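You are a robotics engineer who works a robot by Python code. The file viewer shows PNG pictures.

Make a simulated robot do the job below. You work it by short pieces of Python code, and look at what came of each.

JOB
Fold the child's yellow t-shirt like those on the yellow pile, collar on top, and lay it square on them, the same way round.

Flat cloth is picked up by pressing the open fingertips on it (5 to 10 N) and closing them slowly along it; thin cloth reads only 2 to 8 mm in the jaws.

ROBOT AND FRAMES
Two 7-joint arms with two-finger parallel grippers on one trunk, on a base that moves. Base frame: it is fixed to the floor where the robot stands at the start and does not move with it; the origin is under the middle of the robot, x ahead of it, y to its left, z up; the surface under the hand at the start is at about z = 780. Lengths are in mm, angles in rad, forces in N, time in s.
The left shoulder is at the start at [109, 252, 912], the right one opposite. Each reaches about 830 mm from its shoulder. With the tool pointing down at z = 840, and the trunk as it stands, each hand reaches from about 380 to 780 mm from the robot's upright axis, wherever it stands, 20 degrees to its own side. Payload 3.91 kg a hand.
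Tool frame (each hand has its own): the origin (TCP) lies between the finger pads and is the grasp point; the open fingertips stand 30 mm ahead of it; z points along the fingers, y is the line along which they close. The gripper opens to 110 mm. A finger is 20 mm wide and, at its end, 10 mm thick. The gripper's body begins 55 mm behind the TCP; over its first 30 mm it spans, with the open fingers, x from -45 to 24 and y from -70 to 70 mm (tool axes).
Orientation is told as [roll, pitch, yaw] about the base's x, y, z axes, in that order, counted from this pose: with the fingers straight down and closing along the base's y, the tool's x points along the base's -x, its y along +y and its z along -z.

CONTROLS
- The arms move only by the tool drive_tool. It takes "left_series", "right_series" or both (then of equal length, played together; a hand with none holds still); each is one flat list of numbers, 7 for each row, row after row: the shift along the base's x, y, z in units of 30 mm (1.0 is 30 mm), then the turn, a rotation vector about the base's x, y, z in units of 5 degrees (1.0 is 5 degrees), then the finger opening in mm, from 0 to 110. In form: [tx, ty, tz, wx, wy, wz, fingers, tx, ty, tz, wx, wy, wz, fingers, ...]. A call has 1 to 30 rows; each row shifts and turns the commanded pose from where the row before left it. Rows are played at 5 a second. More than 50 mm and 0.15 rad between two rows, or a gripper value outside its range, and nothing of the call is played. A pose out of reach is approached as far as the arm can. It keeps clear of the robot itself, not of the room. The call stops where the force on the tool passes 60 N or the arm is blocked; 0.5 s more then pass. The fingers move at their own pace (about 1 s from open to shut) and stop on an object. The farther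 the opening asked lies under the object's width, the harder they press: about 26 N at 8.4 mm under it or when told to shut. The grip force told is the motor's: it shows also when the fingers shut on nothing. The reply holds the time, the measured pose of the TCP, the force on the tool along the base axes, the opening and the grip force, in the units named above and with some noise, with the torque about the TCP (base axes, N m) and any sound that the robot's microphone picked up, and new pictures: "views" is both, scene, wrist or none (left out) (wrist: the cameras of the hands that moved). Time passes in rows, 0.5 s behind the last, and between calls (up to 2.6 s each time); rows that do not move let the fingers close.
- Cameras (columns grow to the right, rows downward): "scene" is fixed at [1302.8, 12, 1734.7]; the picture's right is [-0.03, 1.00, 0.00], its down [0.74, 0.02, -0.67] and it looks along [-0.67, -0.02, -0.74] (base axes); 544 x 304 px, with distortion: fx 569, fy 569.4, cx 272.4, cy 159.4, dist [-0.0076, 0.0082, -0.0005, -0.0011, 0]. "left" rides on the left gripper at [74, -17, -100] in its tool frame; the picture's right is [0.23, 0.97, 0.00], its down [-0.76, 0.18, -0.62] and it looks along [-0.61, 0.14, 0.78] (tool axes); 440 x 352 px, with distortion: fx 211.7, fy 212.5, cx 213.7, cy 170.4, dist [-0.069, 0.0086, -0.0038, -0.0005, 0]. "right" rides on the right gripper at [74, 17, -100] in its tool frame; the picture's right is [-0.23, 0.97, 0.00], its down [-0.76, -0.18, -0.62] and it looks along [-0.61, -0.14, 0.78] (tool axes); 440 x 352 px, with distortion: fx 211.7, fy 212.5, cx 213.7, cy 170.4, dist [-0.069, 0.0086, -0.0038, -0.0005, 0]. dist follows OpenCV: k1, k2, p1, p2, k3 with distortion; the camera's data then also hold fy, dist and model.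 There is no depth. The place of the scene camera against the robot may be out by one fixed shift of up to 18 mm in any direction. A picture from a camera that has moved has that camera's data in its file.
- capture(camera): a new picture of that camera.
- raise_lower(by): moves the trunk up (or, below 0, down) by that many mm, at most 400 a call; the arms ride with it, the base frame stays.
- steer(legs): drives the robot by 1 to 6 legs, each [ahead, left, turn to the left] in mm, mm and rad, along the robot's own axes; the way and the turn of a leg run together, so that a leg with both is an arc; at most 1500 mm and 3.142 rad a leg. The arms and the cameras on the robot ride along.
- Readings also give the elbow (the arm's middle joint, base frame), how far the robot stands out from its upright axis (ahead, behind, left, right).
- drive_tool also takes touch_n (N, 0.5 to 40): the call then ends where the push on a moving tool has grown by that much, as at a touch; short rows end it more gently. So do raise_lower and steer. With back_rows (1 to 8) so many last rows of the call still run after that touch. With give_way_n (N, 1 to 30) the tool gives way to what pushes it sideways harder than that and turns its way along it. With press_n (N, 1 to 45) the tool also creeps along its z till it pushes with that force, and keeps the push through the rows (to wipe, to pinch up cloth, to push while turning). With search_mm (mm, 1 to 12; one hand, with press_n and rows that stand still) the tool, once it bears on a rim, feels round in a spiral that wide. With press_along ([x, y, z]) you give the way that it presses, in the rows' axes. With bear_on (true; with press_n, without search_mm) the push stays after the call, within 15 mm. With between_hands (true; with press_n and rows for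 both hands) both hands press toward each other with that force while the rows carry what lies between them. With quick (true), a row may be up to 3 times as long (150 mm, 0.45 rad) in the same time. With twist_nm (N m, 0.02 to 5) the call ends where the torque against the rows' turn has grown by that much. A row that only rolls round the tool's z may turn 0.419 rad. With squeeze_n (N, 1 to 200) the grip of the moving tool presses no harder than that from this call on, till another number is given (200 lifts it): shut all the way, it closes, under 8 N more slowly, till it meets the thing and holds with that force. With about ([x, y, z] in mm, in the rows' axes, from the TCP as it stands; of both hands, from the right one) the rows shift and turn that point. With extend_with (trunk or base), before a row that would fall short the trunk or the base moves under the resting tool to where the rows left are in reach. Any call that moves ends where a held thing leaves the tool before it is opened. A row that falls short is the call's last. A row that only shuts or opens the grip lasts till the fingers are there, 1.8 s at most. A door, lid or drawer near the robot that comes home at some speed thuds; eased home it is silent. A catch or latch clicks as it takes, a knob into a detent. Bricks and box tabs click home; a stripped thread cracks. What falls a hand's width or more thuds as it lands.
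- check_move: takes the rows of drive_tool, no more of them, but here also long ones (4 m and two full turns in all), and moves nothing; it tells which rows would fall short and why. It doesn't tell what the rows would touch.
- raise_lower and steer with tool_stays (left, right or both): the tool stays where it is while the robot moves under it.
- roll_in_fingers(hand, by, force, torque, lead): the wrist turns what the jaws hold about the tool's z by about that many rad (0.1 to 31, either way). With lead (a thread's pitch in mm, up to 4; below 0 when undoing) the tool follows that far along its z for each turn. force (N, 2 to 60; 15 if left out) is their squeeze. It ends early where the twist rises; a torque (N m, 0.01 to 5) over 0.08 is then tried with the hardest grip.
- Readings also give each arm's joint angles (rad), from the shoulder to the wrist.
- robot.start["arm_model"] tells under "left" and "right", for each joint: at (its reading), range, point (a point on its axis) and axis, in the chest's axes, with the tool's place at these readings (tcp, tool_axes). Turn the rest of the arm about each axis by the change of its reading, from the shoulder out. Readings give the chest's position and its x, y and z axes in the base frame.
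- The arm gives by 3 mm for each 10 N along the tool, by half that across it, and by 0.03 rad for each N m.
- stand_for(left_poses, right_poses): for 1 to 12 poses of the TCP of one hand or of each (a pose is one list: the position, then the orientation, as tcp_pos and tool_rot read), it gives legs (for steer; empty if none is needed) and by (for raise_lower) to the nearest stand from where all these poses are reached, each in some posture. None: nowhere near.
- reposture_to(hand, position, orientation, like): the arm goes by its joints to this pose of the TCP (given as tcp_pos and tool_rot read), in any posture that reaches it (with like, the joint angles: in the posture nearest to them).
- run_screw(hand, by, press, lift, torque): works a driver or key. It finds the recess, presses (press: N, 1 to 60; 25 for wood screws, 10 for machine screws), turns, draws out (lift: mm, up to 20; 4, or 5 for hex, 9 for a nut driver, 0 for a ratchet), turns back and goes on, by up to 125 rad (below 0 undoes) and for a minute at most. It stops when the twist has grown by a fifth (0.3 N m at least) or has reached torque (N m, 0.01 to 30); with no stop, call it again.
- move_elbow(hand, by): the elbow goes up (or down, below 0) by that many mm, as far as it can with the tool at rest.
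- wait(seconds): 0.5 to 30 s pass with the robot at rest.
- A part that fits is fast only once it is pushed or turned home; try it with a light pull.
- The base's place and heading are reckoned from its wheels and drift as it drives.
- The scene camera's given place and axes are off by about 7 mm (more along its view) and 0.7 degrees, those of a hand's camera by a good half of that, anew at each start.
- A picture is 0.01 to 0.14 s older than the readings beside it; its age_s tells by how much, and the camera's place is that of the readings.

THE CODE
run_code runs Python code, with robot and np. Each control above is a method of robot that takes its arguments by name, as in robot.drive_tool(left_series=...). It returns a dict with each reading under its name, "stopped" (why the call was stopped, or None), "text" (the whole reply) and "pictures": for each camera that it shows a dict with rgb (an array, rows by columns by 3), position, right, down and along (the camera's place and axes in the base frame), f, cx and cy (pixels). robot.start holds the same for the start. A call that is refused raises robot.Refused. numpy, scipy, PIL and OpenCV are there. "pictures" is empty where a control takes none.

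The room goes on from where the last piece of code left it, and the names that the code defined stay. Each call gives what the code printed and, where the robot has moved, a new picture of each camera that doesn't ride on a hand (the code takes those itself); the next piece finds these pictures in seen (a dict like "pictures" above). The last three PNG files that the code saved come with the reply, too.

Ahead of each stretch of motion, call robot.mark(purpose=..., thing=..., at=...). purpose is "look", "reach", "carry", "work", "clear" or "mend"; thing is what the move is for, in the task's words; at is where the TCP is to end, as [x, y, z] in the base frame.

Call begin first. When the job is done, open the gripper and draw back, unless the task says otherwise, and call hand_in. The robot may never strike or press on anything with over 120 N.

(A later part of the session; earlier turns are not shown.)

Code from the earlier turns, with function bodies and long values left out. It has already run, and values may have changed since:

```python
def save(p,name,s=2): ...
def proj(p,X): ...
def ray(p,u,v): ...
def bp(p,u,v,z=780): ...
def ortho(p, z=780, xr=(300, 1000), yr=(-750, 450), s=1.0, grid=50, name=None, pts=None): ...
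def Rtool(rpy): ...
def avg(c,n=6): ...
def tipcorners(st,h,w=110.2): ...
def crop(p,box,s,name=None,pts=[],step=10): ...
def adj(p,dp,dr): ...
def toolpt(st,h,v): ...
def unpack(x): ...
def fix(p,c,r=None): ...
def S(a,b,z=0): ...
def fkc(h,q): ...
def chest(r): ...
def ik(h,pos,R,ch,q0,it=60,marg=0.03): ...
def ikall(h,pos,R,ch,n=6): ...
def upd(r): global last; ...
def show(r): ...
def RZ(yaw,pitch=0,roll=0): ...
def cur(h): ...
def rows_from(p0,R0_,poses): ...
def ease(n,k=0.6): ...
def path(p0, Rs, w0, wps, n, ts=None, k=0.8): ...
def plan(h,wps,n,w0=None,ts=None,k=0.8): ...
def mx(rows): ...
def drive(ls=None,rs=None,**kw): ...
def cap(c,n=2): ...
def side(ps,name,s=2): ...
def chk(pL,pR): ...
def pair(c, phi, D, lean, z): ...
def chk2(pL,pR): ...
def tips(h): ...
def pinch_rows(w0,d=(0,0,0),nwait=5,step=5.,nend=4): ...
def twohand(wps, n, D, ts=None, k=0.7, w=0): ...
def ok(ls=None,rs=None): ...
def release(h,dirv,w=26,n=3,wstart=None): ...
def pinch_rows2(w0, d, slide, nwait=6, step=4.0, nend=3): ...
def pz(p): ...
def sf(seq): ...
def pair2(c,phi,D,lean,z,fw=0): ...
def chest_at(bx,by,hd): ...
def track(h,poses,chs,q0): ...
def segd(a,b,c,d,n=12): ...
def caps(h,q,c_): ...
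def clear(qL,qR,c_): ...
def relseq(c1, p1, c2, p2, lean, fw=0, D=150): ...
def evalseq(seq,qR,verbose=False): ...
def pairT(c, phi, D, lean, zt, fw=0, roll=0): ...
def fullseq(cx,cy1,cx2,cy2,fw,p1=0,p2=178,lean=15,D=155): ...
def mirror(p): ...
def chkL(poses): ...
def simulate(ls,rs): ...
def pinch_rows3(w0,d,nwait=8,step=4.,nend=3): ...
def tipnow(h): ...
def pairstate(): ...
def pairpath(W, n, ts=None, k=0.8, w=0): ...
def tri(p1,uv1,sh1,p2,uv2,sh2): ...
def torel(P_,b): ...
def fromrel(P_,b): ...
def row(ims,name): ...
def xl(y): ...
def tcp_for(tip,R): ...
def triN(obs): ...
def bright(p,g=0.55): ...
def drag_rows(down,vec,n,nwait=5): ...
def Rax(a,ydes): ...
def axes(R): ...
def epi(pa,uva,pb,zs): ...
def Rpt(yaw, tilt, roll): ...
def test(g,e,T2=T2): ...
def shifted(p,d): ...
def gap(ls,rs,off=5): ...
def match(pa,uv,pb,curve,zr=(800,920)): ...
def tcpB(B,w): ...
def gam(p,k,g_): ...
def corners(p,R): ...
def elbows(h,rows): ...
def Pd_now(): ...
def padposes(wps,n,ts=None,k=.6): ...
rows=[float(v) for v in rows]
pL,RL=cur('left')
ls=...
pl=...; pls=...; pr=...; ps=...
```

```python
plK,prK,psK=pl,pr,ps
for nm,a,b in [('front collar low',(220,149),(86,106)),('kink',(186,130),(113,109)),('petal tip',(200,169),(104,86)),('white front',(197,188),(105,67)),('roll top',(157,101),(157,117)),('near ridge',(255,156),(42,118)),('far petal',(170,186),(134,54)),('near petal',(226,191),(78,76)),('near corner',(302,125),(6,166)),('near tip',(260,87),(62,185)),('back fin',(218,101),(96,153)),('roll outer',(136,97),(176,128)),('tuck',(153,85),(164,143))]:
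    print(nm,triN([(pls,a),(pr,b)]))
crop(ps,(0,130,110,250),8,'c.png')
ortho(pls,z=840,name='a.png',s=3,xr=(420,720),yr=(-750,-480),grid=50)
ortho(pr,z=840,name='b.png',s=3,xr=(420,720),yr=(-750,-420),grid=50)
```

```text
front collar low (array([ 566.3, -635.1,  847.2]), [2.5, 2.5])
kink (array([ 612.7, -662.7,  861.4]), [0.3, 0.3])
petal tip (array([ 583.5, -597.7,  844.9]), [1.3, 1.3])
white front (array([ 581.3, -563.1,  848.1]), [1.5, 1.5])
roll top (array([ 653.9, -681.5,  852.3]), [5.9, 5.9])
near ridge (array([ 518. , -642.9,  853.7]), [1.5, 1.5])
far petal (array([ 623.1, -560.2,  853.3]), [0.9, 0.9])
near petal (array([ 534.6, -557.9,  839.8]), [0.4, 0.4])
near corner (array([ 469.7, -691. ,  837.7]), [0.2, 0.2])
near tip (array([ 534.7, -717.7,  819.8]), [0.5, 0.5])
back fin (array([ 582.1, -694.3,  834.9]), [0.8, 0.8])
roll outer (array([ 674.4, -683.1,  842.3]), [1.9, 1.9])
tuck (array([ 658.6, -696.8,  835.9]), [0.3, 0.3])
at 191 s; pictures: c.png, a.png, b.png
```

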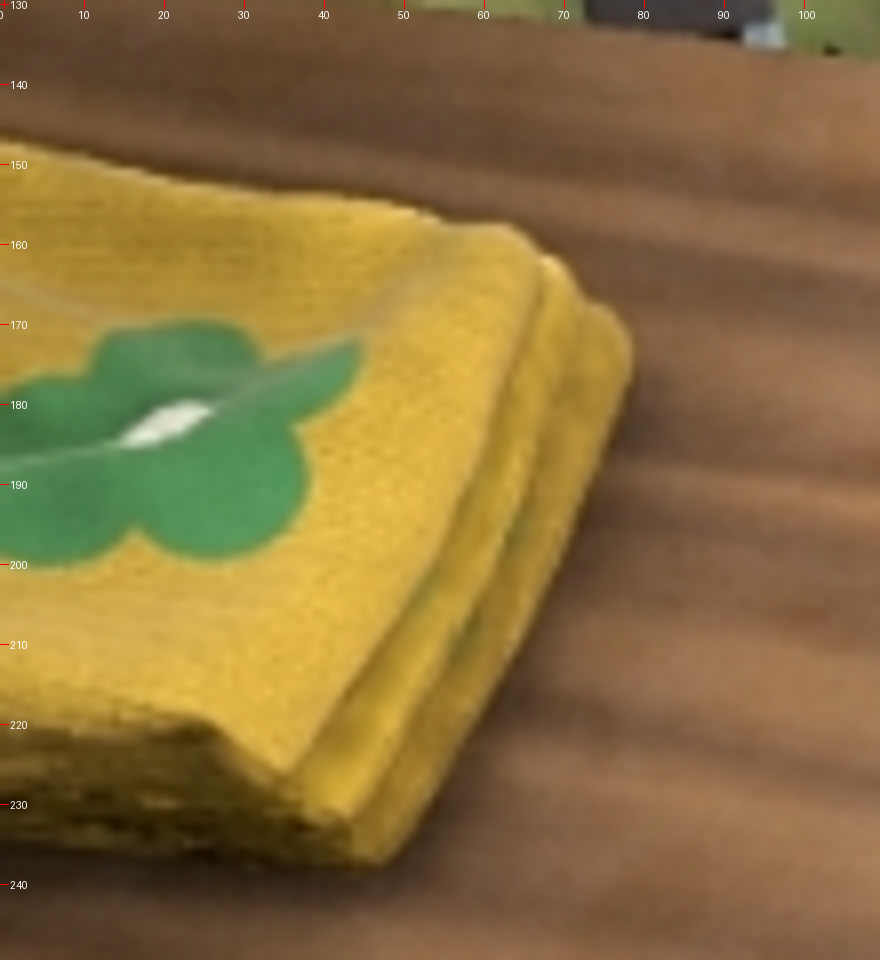

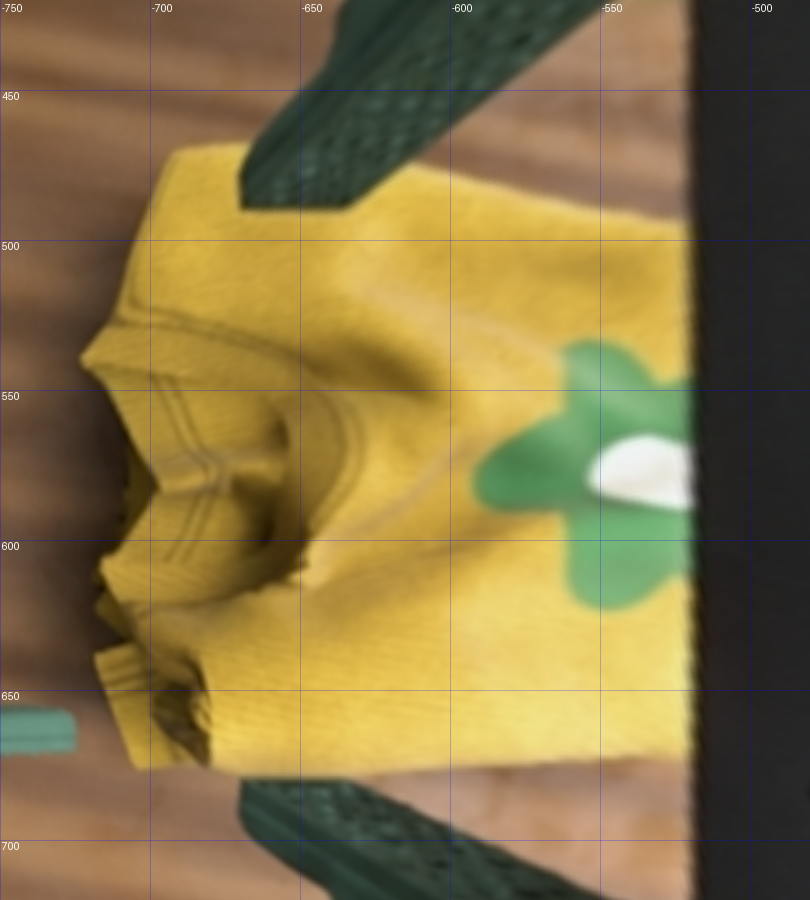

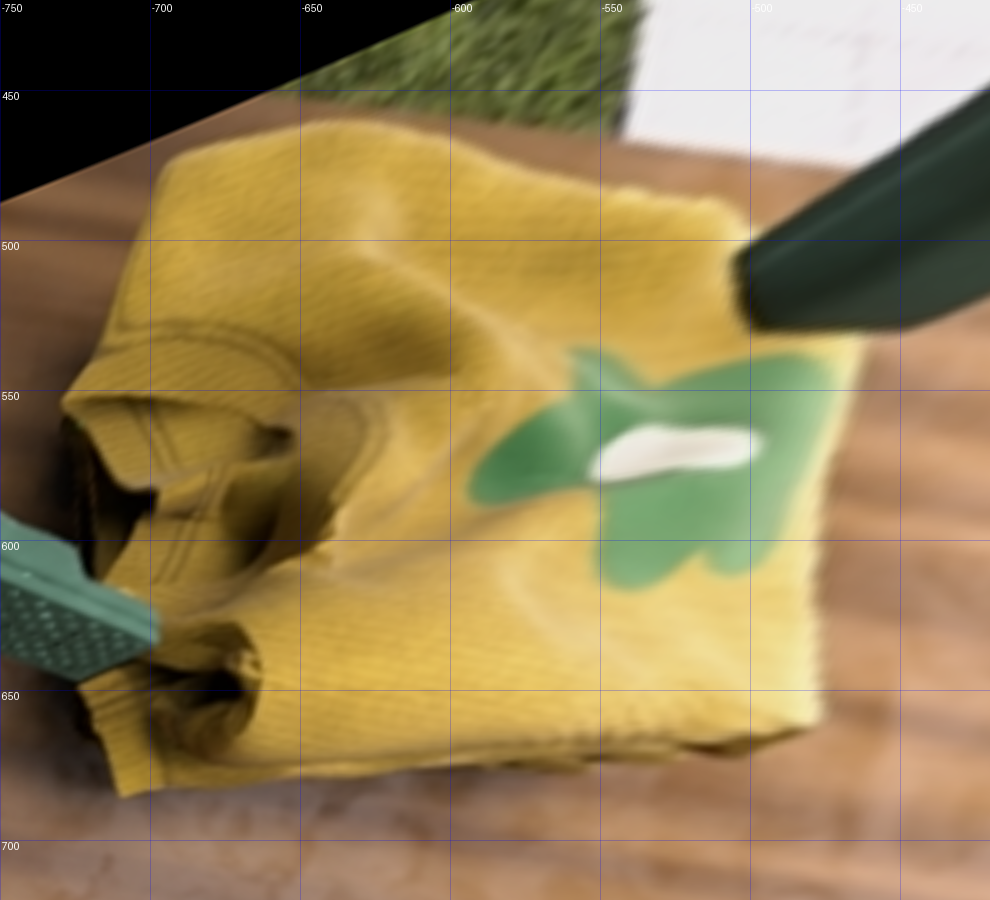

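```python
def stroke_rows(down,vec,n,w,nd=3,nwait=3):
    rows=[]
    for i in range(nd): rows+=[0,0,-down/nd/30,0,0,0,w]
    for i in range(nwait): rows+=[0,0,0,0,0,0,w]
    for i in range(n): rows+=list(np.array(vec,float)/n/30)+[0,0,0,w]
    return [float(v) for v in rows]
tg=np.array([501,-618,888.])
ls=plan('left',[(np.array([530,-645,935.]),RZ(30),92),(tg,RZ(0),90)],18,ts=[.62,1],k=.6)
simulate(ls,[0.]*len(ls)); elbows('left',ls)
if ok(ls):
    robot.mark(purpose='mend',thing="yellow t-shirt, near half smoothed outward",at=[485.,-618.,862.])
    drive(ls)
    pl=cap('left',6); pr=cap('right',6); side([pl,bright(pr,1.1)],'a.png',2); print(np.round(tips('left')))
```

```text
ik err 0.001 0.0 clear [90, 98, 102, 106, 111, 117, 124, 126, 129, 132, 136, 140, 144, 148, 152, 156, 159, 161] ('cam', 'cam')
elbow z [1190, 1189, 1187, 1184, 1180, 1176, 1172, 1167, 1161, 1155, 1150, 1144, 1138, 1132, 1127, 1122, 1119, 1116] q end [ 2.17  0.19 -1.75  2.   -1.55  1.39 -1.58]
[(np.float64(12.0), np.float64(0.119))] every row is in reach
t 194.7 stopped None
left [500.5, -617.8, 887.6] [-0.3  0.2 -0.1] F [0.2, 0.4, -0.1] w 90.8 0.0 q [2.175, 0.194, -1.752, 2.002, -1.55, 1.377, -1.585]
right [710.6, -768.8, 897.6] [ 13.   65.5 -79.9] F [-0.4, -0.3, -0.4] w 108.1 0.1 q [1.323, 1.08, -1.0, 1.798, -0.953, 0.717, -1.218]
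[[ 510. -673.  858.]
 [ 510. -663.  858.]
 [ 510. -573.  857.]
 [ 511. -563.  857.]
 [ 490. -673.  858.]
 [ 490. -663.  858.]
 [ 490. -573.  857.]
 [ 491. -563.  857.]]
at 195 s; pictures: scene, a.png
```

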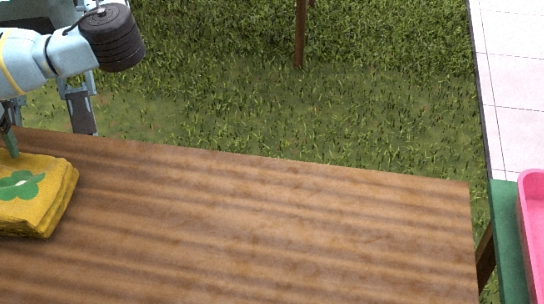

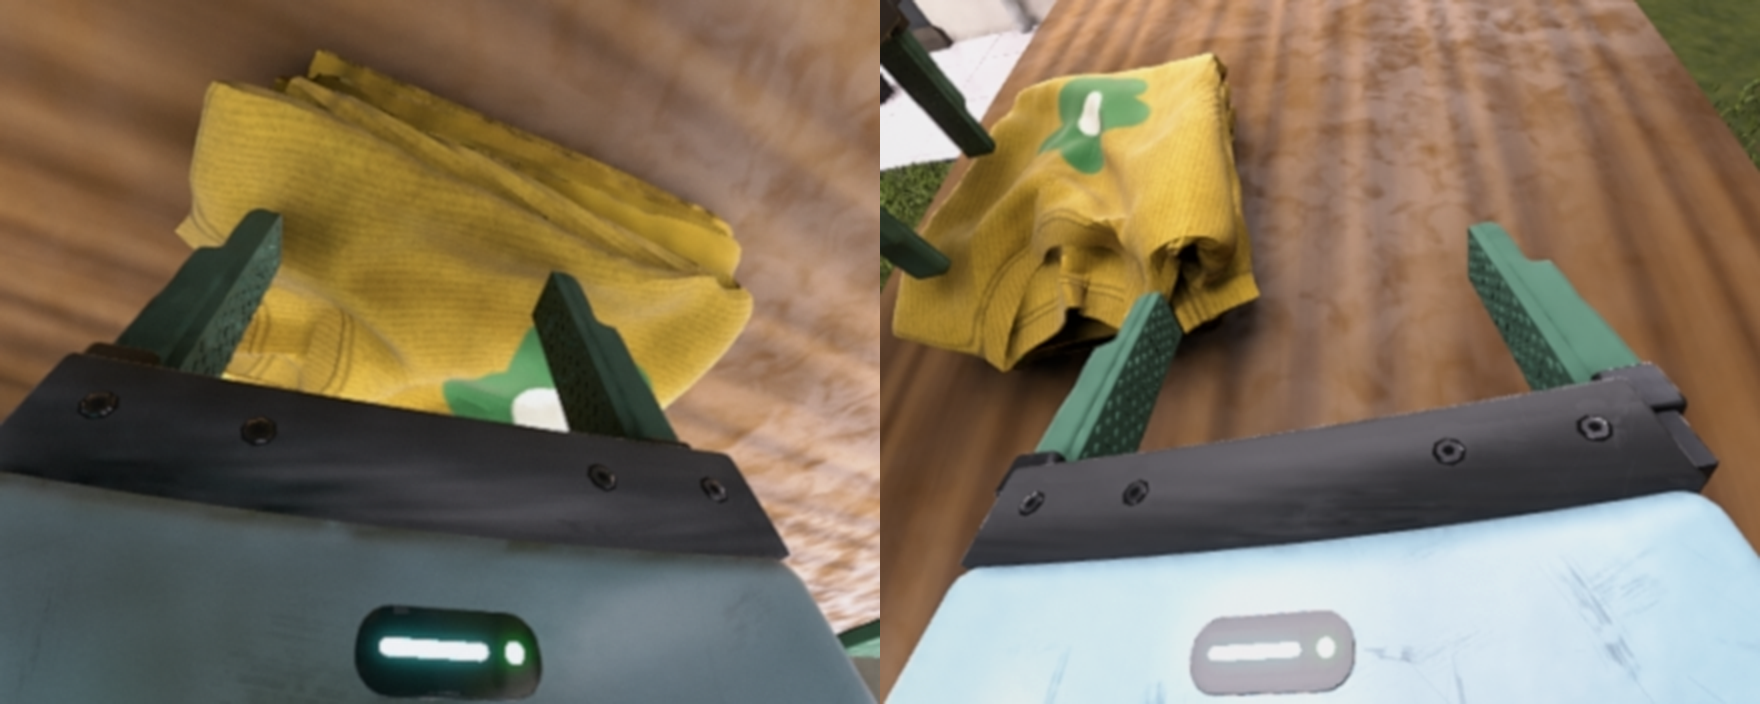

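```python
plL=pl
rows=stroke_rows(18,(-17,0,0),7,90.8,3,4)
if ok(rows):
    r=drive(rows,None,press_n=3)
    pl=cap('left',6); pr=cap('right',6); side([pl,bright(pr,1.1)],'a.png',2); print(np.round(tips('left')))
```

```text
[(np.float64(6.0), np.float64(0.0))] every row is in reach
t 198.0 stopped None
left [484.1, -617.6, 861.1] [-0.4  0.1  0. ] F [1.9, 0.1, 1.9] w 90.8 0.0 q [2.129, 0.19, -1.796, 2.047, -1.625, 1.349, -1.525]
right [710.6, -768.8, 897.4] [ 12.9  65.5 -80. ] F [-0.1, -0.3, -0.4] w 108.1 0.0 q [1.323, 1.08, -1.0, 1.798, -0.953, 0.717, -1.218]
[[ 494. -673.  831.]
 [ 494. -663.  831.]
 [ 494. -572.  831.]
 [ 494. -562.  831.]
 [ 474. -673.  832.]
 [ 474. -663.  831.]
 [ 474. -572.  831.]
 [ 474. -562.  831.]]
at 198 s; pictures: scene, a.png
```

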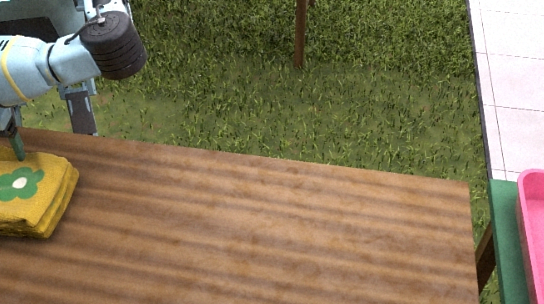

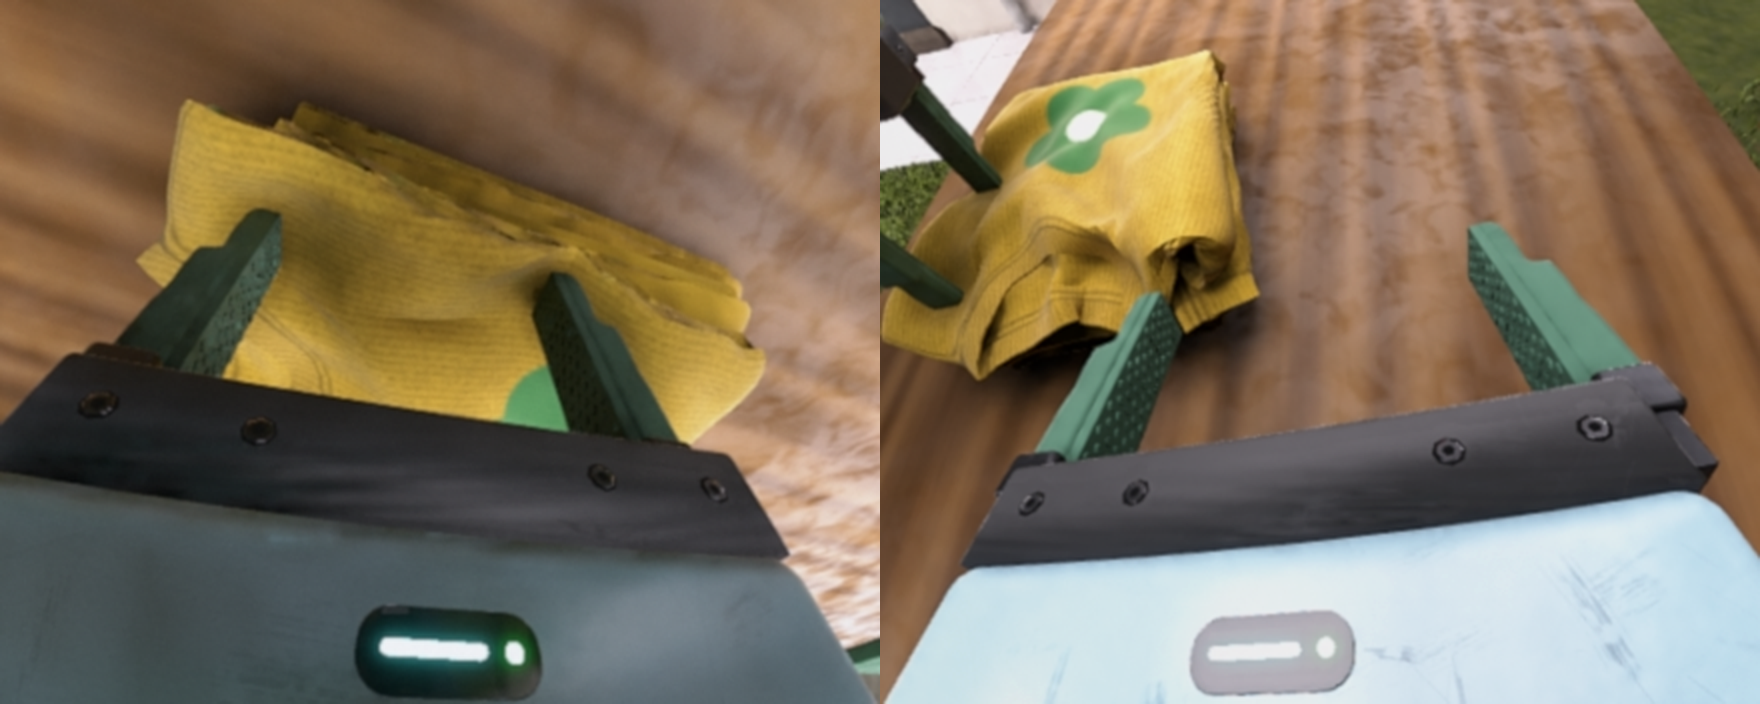

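```python
pL,RL=cur('left')
tg=np.array([650,-622,905.])
ls=plan('left',[(pL+np.array([1,0,22.]),RZ(0),90.8),(np.array([540,-620,918.]),RZ(0),86),(np.array([620,-622,918.]),RZ(0),80),(tg,RZ(0),78)],14,w0=90.8,ts=[.2,.48,.8,1],k=.6)
simulate(ls,[0.]*len(ls)); elbows('left',ls)
if ok(ls):
    robot.mark(purpose='mend',thing="yellow t-shirt, far fold patted flat",at=[642.,-622.,862.])
    drive(ls)
    pl=cap('left',6); pr=cap('right',6); side([pl,bright(pr,1.1)],'a.png',2); print(np.round(tips('left')))
    crop(gam(pr,1.1,0.8),(0,10,220,200),6,'b.png')
```

```text
ik err 0.001 0.0 clear [169, 170, 170, 171, 165, 154, 143, 131, 121, 116, 113, 110, 108, 107] ('body', 'body')
elbow z [1098, 1102, 1108, 1115, 1125, 1134, 1136, 1134, 1133, 1131, 1130, 1126, 1122, 1120] q end [ 2.15  0.04 -1.71  1.38 -1.47  1.45 -2.05]
[(np.float64(26.1), np.float64(0.002))] every row is in reach
t 201.3 stopped None
left [649.5, -621.7, 904.5] [ 0.3  0.2 -0.1] F [0.4, 0.5, -0.3] w 78.9 0.1 q [2.152, 0.037, -1.71, 1.374, -1.473, 1.457, -2.054]
right [710.6, -768.8, 897.5] [ 12.9  65.5 -80. ] F [0.1, -0.1, -0.4] w 108.1 0.0 q [1.323, 1.08, -1.0, 1.798, -0.953, 0.717, -1.218]
[[ 659. -671.  874.]
 [ 659. -661.  874.]
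 [ 659. -582.  875.]
 [ 660. -572.  875.]
 [ 639. -671.  874.]
 [ 639. -661.  874.]
 [ 639. -582.  875.]
 [ 640. -572.  875.]]
at 201 s; pictures: scene, a.png, b.png
```

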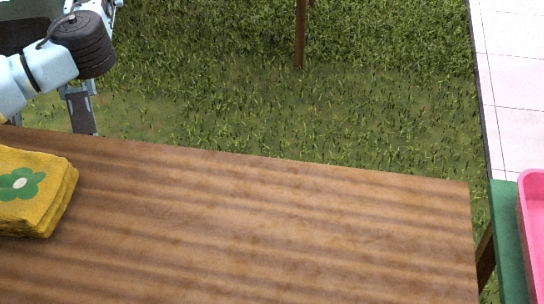

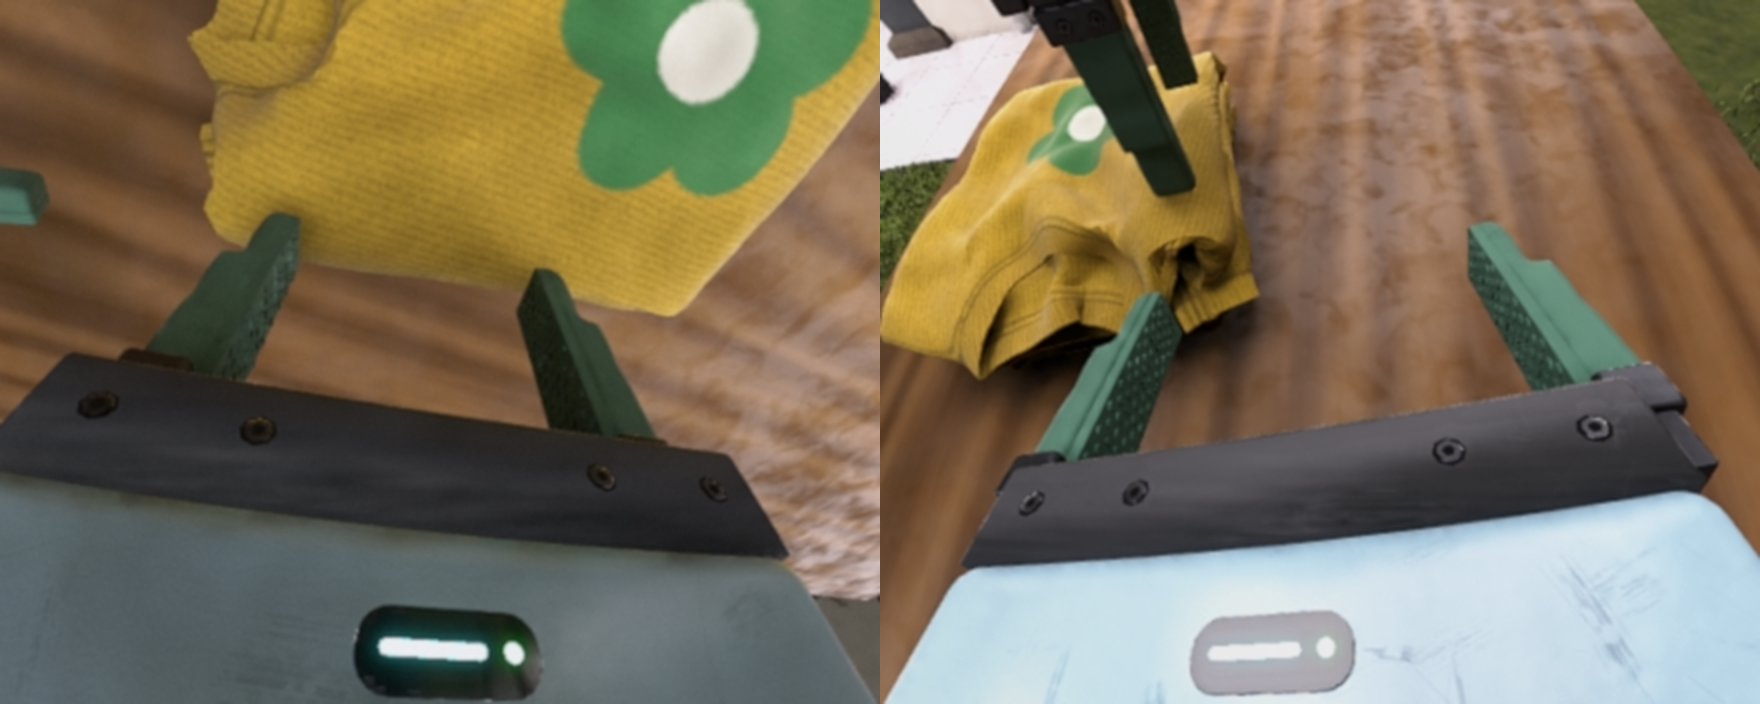

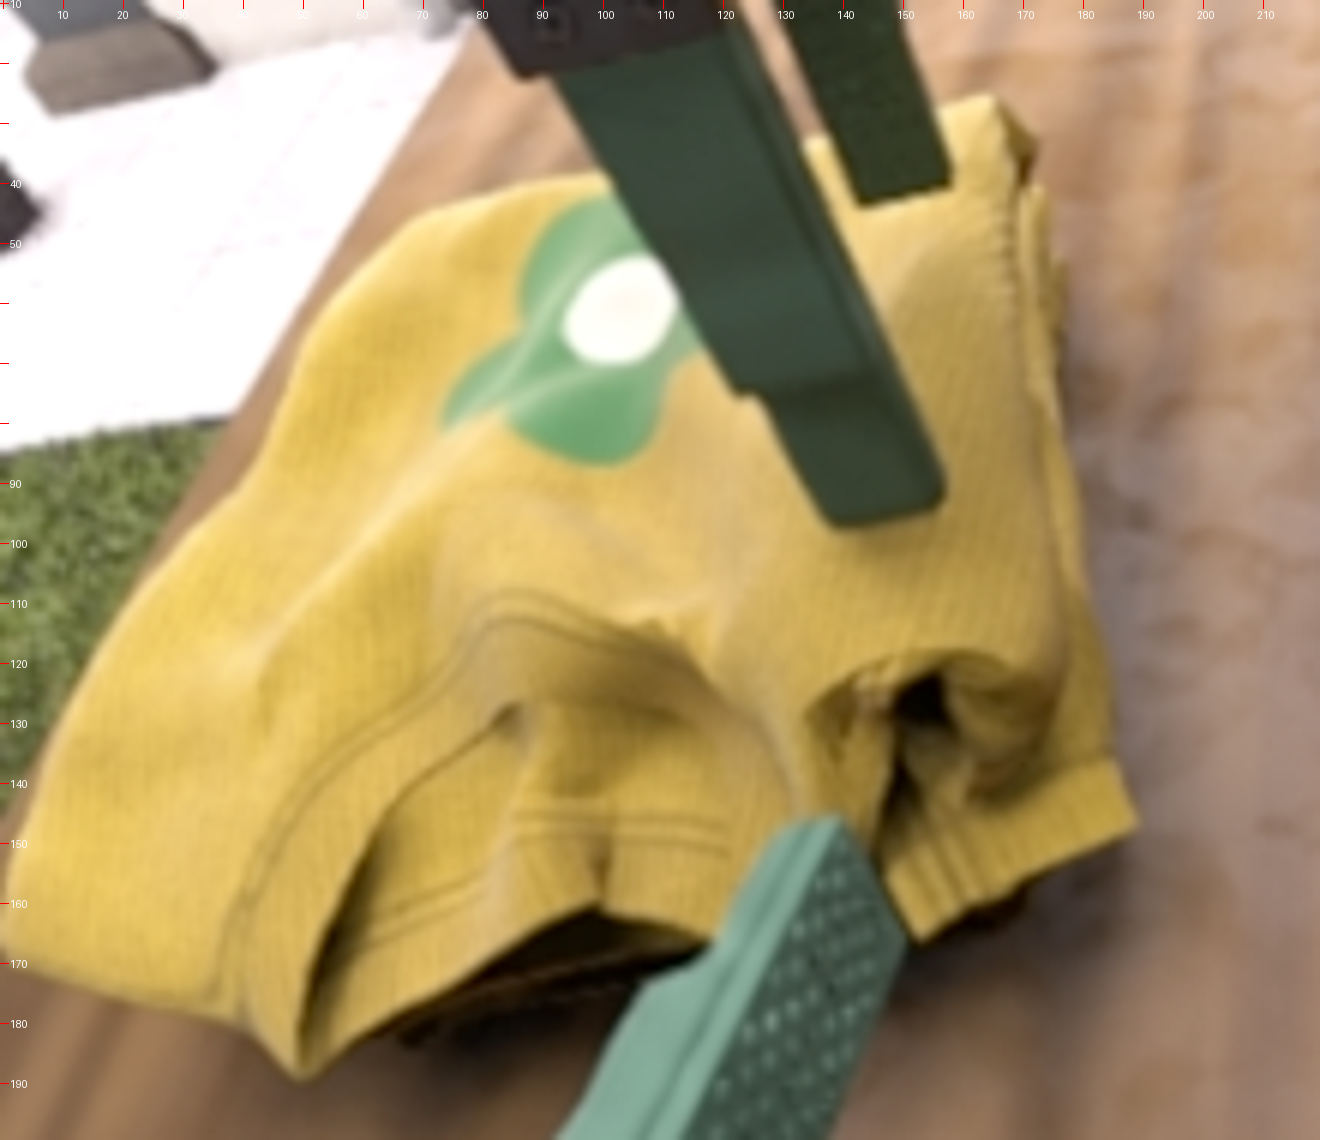

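```python
w_=78.9; rows=[]
for i in range(5): rows+=[-0.6/30,-0.5/30,-7/30,0,0,0,w_]
for i in range(7): rows+=[0,0,0,0,0,0,w_]
rows=[float(v) for v in rows]
if ok(rows):
    r=drive(rows,None,press_n=10)
    pr1=cap('right',4)
    pL,RL=cur('left')
    ls=plan('left',[(pL+np.array([0,0,24.]),RZ(0),w_),(np.array([628,-622,915.]),RZ(0),w_)],7,w0=w_,ts=[.45,1],k=.6)
    if ok(ls): drive(ls)
    pl=cap('left',6); pr=cap('right',6); side([pl,bright(pr1,1.1)],'a.png',2)
    crop(gam(pr,1.1,0.8),(0,10,220,200),6,'b.png')
```

```text
[(np.float64(7.0), np.float64(0.0))] every row is in reach
t 203.8 stopped None
left [647.3, -624.8, 858.4] [-0.1  0.  -0.1] F [0.1, 1.6, 10.3] w 78.9 0.1 q [2.077, 0.024, -1.754, 1.363, -1.534, 1.389, -2.047]
right [710.0, -768.7, 897.9] [ 13.1  65.5 -79.8] F [-0.2, 0.0, -0.2] w 108.1 0.0 q [1.323, 1.08, -1.0, 1.798, -0.953, 0.717, -1.218]
[(np.float64(12.1), np.float64(0.001))] every row is in reach
t 205.7 stopped None
left [627.8, -621.3, 910.1] [ 0.2  0.1 -0.1] F [0.3, 0.1, -0.1] w 78.9 0.0 q [2.161, 0.075, -1.695, 1.485, -1.48, 1.464, -1.983]
right [710.6, -768.8, 897.5] [ 12.9  65.5 -80. ] F [-0.1, 0.2, -0.1] w 108.1 0.0 q [1.323, 1.08, -1.0, 1.798, -0.953, 0.717, -1.218]
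at 206 s; pictures: scene, a.png, b.png
```

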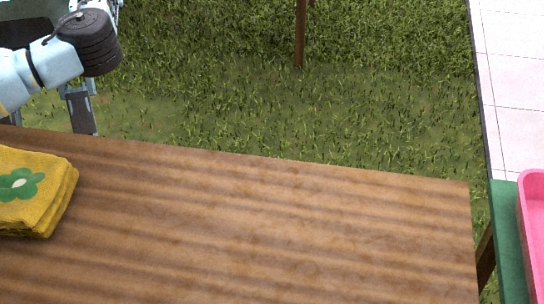

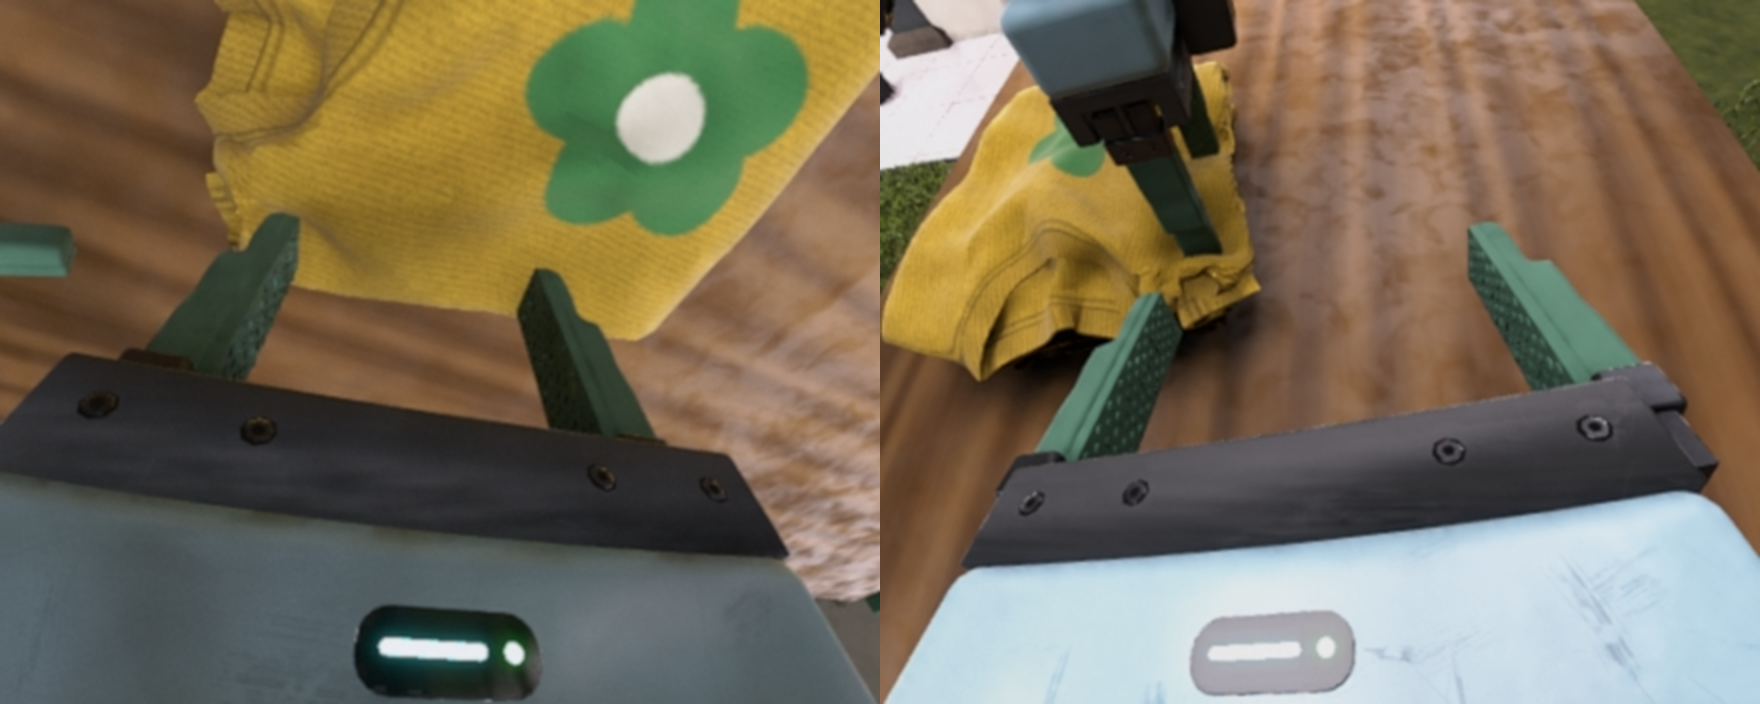

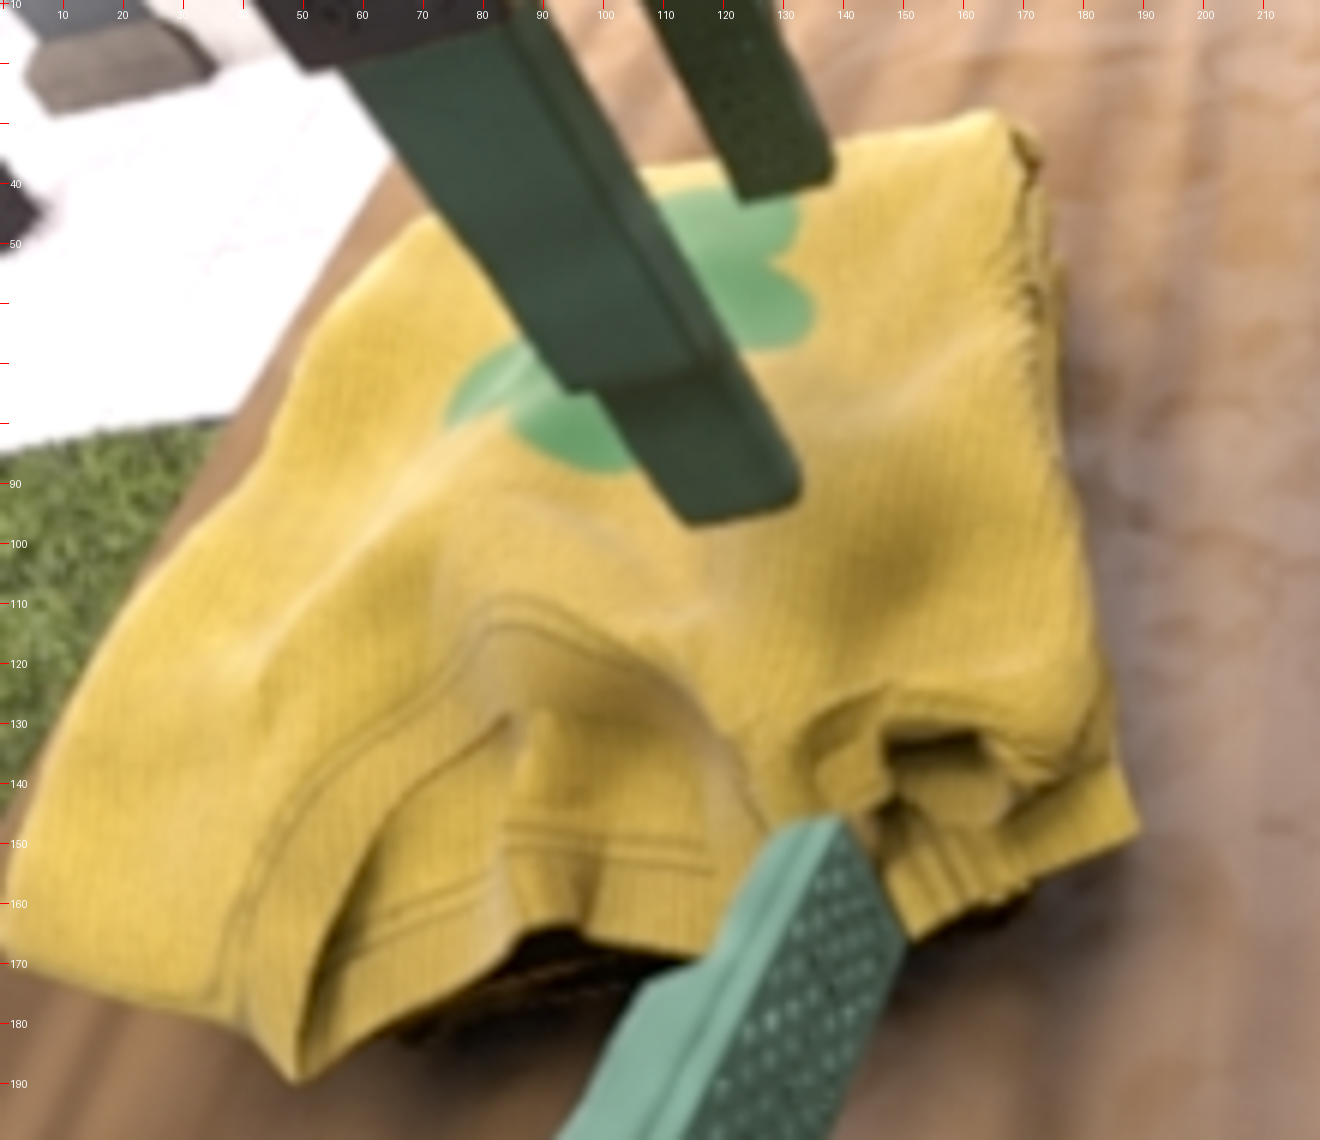

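```python
pL,RL=cur('left'); w_=68.
tg=np.array([598,-610,893.])
ls=plan('left',[(tg,RZ(0),w_)],5,w0=78.9,k=.6)
if ok(ls):
    robot.mark(purpose='mend',thing="yellow t-shirt, bulge behind the collar smoothed",at=[599.,-601.,858.])
    drive(ls)
    rows=[]
    for i in range(4): rows+=[0.3/30,1.2/30,-7/30,0,0,0,w_]
    for i in range(3): rows+=[0,0,0,0,0,0,w_]
    for i in range(3): rows+=[0,1.7/30,0,0,0,0,w_]
    rows=[float(v) for v in rows]
    r=drive(rows,None,press_n=5)
    pr1=cap('right',4)
    pL,RL=cur('left')
    ls=plan('left',[(pL+np.array([0,0,22.]),RZ(0),w_),(np.array([565,-606,910.]),RZ(0),w_),(np.array([520,-610,900.]),RZ(0),w_)],11,w0=w_,ts=[.28,.65,1],k=.6)
    if ok(ls): drive(ls)
    pl=cap('left',6); pr=cap('right',6); side([pl,bright(pr1,1.1)],'a.png',2)
    crop(gam(pr,1.1,0.8),(0,10,220,200),6,'b.png')
```

```text
[(np.float64(9.6), np.float64(0.001))] every row is in reach
t 207.0 stopped None
left [597.6, -610.2, 893.3] [ 0.2 -0.1  0.3] F [0.0, 0.2, -0.8] w 67.7 0.2 q [2.145, 0.141, -1.719, 1.642, -1.518, 1.431, -1.885]
right [710.5, -768.8, 897.5] [ 13.   65.5 -79.9] F [-0.4, -0.1, 0.1] w 108.1 0.1 q [1.323, 1.08, -1.0, 1.798, -0.953, 0.717, -1.218]
t 209.5 stopped None
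left [598.8, -601.9, 858.8] [ 0.2 -0.1  0.3] F [-0.2, -2.2, 4.8] w 67.3 0.1 q [2.089, 0.157, -1.759, 1.637, -1.576, 1.386, -1.895]
right [710.4, -769.1, 897.6] [ 13.   65.5 -79.9] F [-0.2, -0.2, -0.2] w 108.1 0.0 q [1.323, 1.08, -1.0, 1.798, -0.953, 0.717, -1.218]
[(np.float64(17.8), np.float64(0.002))] every row is in reach
t 212.7 stopped None
left [519.7, -608.3, 898.2] [ 0.3  0.  -0.1] F [0.1, 0.2, -0.4] w 67.7 0.0 q [2.155, 0.216, -1.705, 1.953, -1.546, 1.438, -1.653]
right [710.5, -768.7, 897.5] [ 13.   65.5 -79.9] F [-0.2, 0.0, 0.0] w 108.1 0.0 q [1.323, 1.08, -1.0, 1.798, -0.953, 0.717, -1.218]
at 213 s; pictures: scene, a.png, b.png
```

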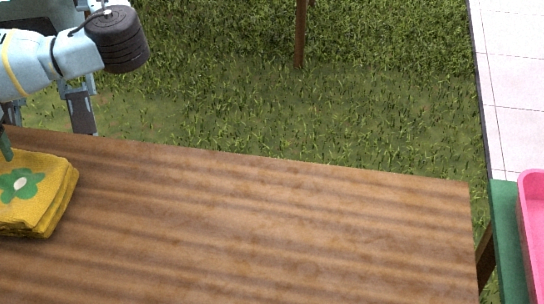

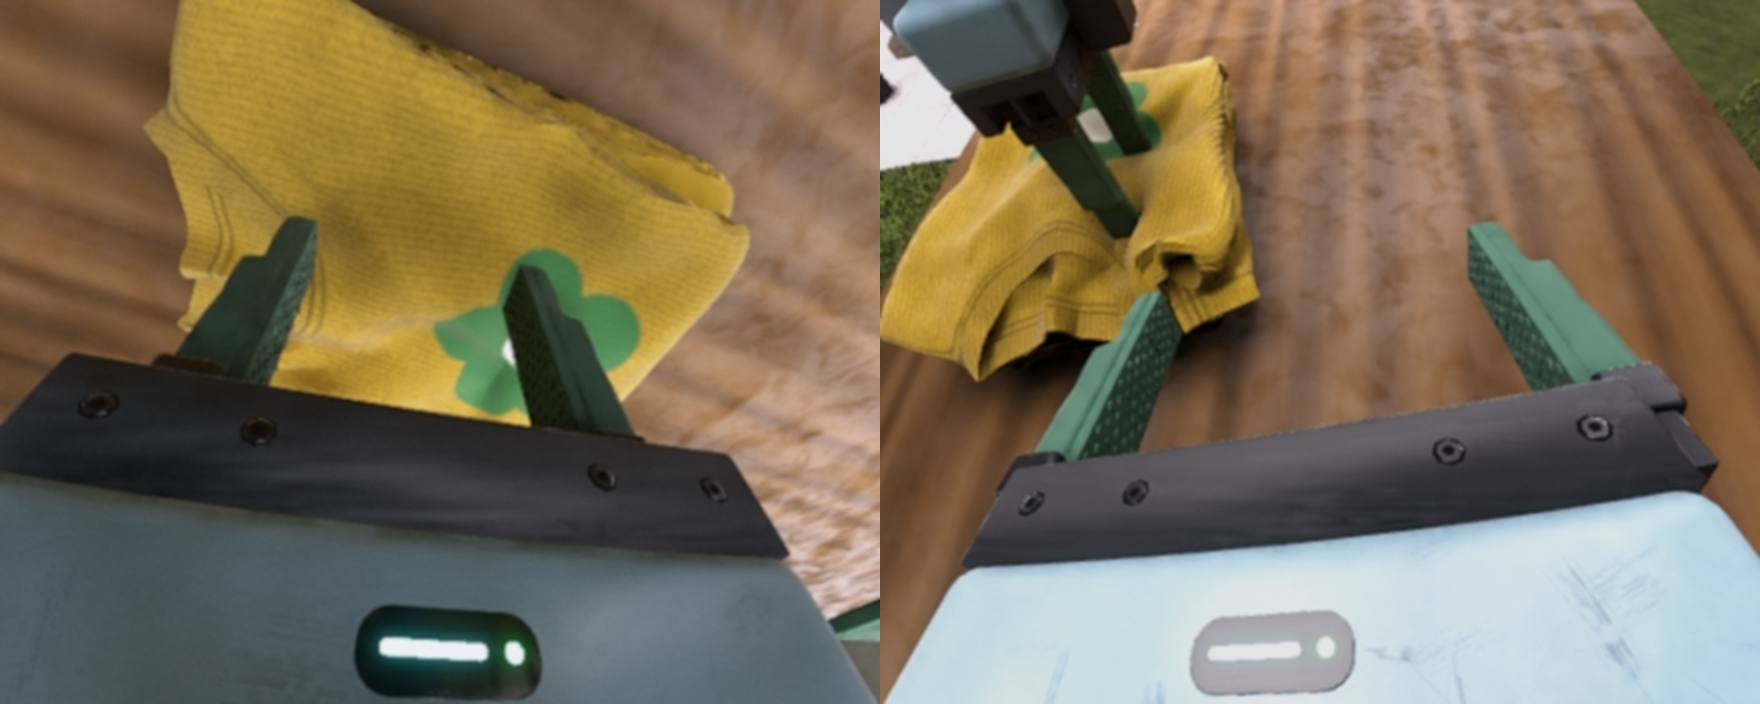

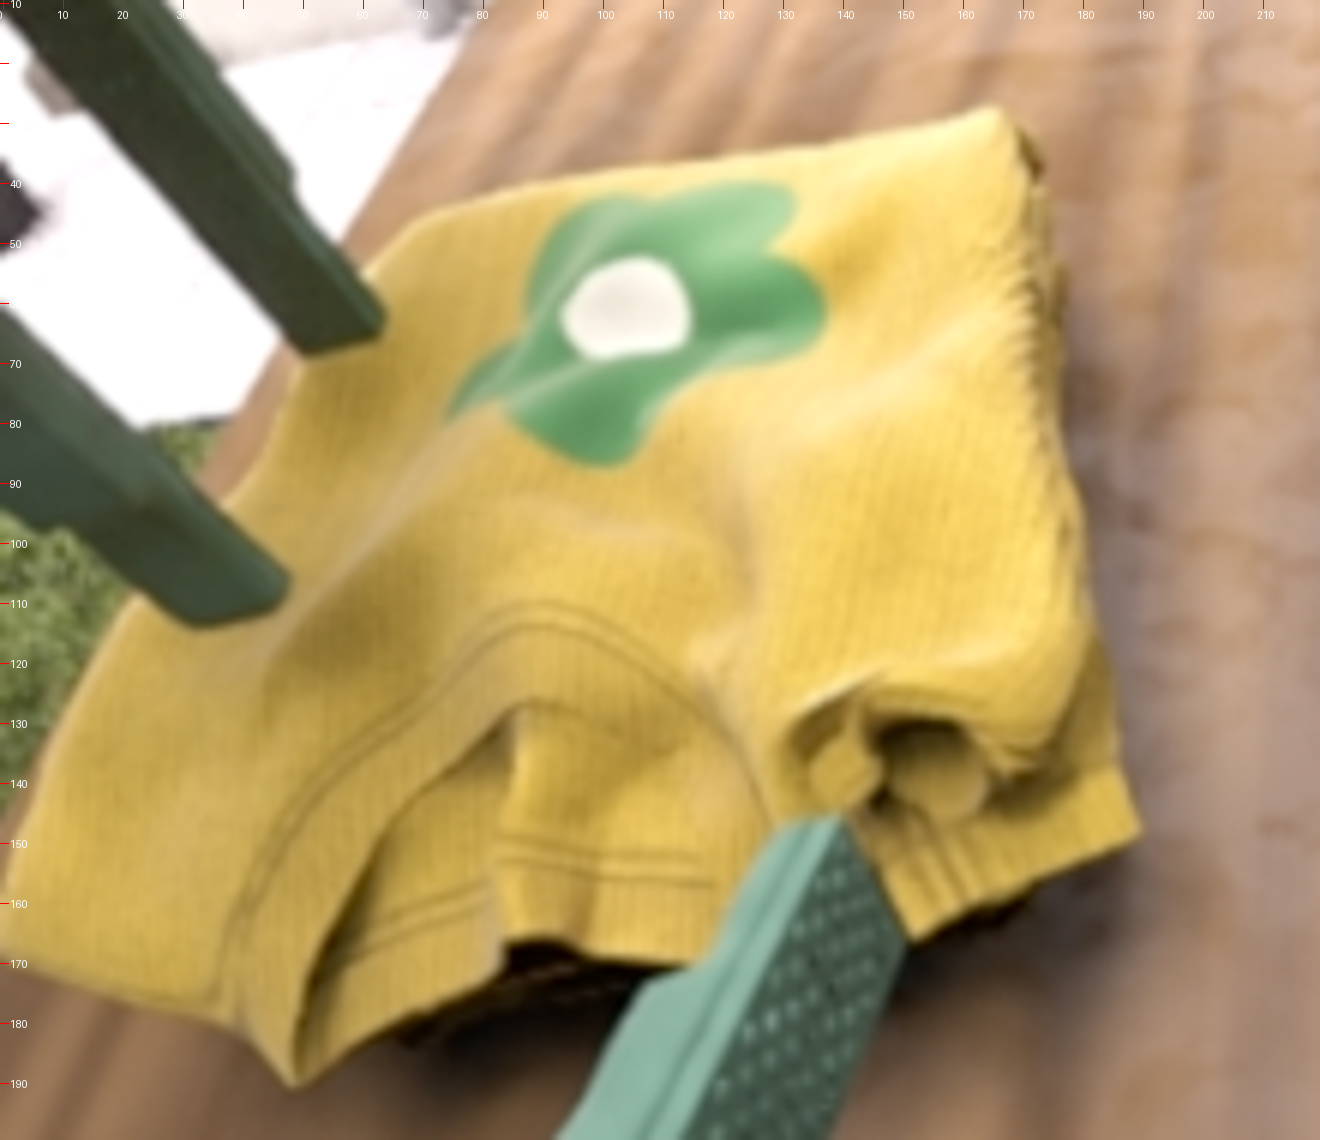

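```python
w_=67.7; rows=[]
for i in range(4): rows+=[0,0,-7.5/30,0,0,0,w_]
for i in range(7): rows+=[0,0,0,0,0,0,w_]
rows=[float(v) for v in rows]
if ok(rows):
    robot.mark(purpose='mend',thing="yellow t-shirt, near ridge patted flat",at=[520.,-608.,859.])
    r=drive(rows,None,press_n=10)
    pL,RL=cur('left'); tg=np.array([505,-590,1090.])
    ls=plan('left',[(pL+np.array([0,0,30.]),RZ(0),w_),(tg,RZ(0),110)],14,w0=w_,ts=[.25,1],k=.6)
    simulate(ls,[0.]*len(ls))
    if ok(ls):
        robot.mark(purpose='clear',thing="yellow t-shirt on the yellow pile",at=[float(v) for v in tg])
        drive(ls)
    pl=cap('left',10); pr=cap('right',10); ps=cap('scene',6); pls=shifted(pl,(5,0,0))
    side([pl,bright(pr,1.1)],'a.png',2)
    ortho(pls,z=838,name='b.png',s=3,xr=(420,720),yr=(-750,-420),grid=50)
    crop(ps,(0,130,110,250),8,'c.png')
```

```text
[(np.float64(7.5), np.float64(0.0))] every row is in reach
t 215.0 stopped None
left [519.5, -609.0, 857.9] [ 0.2 -0.1 -0.3] F [-1.4, 1.8, 10.3] w 67.7 0.0 q [2.087, 0.206, -1.763, 1.936, -1.634, 1.393, -1.651]
right [710.1, -768.7, 897.8] [ 13.   65.5 -79.9] F [-0.3, -0.1, -0.4] w 108.1 0.0 q [1.323, 1.08, -1.0, 1.798, -0.953, 0.717, -1.218]
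ik err 0.001 0.0 clear [152, 153, 154, 156, 159, 164, 173, 186, 201, 218, 229, 240, 249, 257] ('body', 'body')
[(np.float64(26.0), np.float64(0.002))] every row is in reach
t 218.3 stopped None
left [505.9, -589.3, 1086.6] [-0.3  0.3  0.3] F [-0.1, 0.0, -0.3] w 107.8 0.1 q [2.419, 0.283, -1.398, 1.895, -1.166, 1.705, -1.703]
right [710.5, -768.7, 897.5] [ 12.9  65.5 -80. ] F [-0.1, -0.2, 0.0] w 108.1 0.0 q [1.323, 1.079, -1.0, 1.798, -0.953, 0.717, -1.22]
at 218 s; pictures: scene, a.png, b.png, c.png
```

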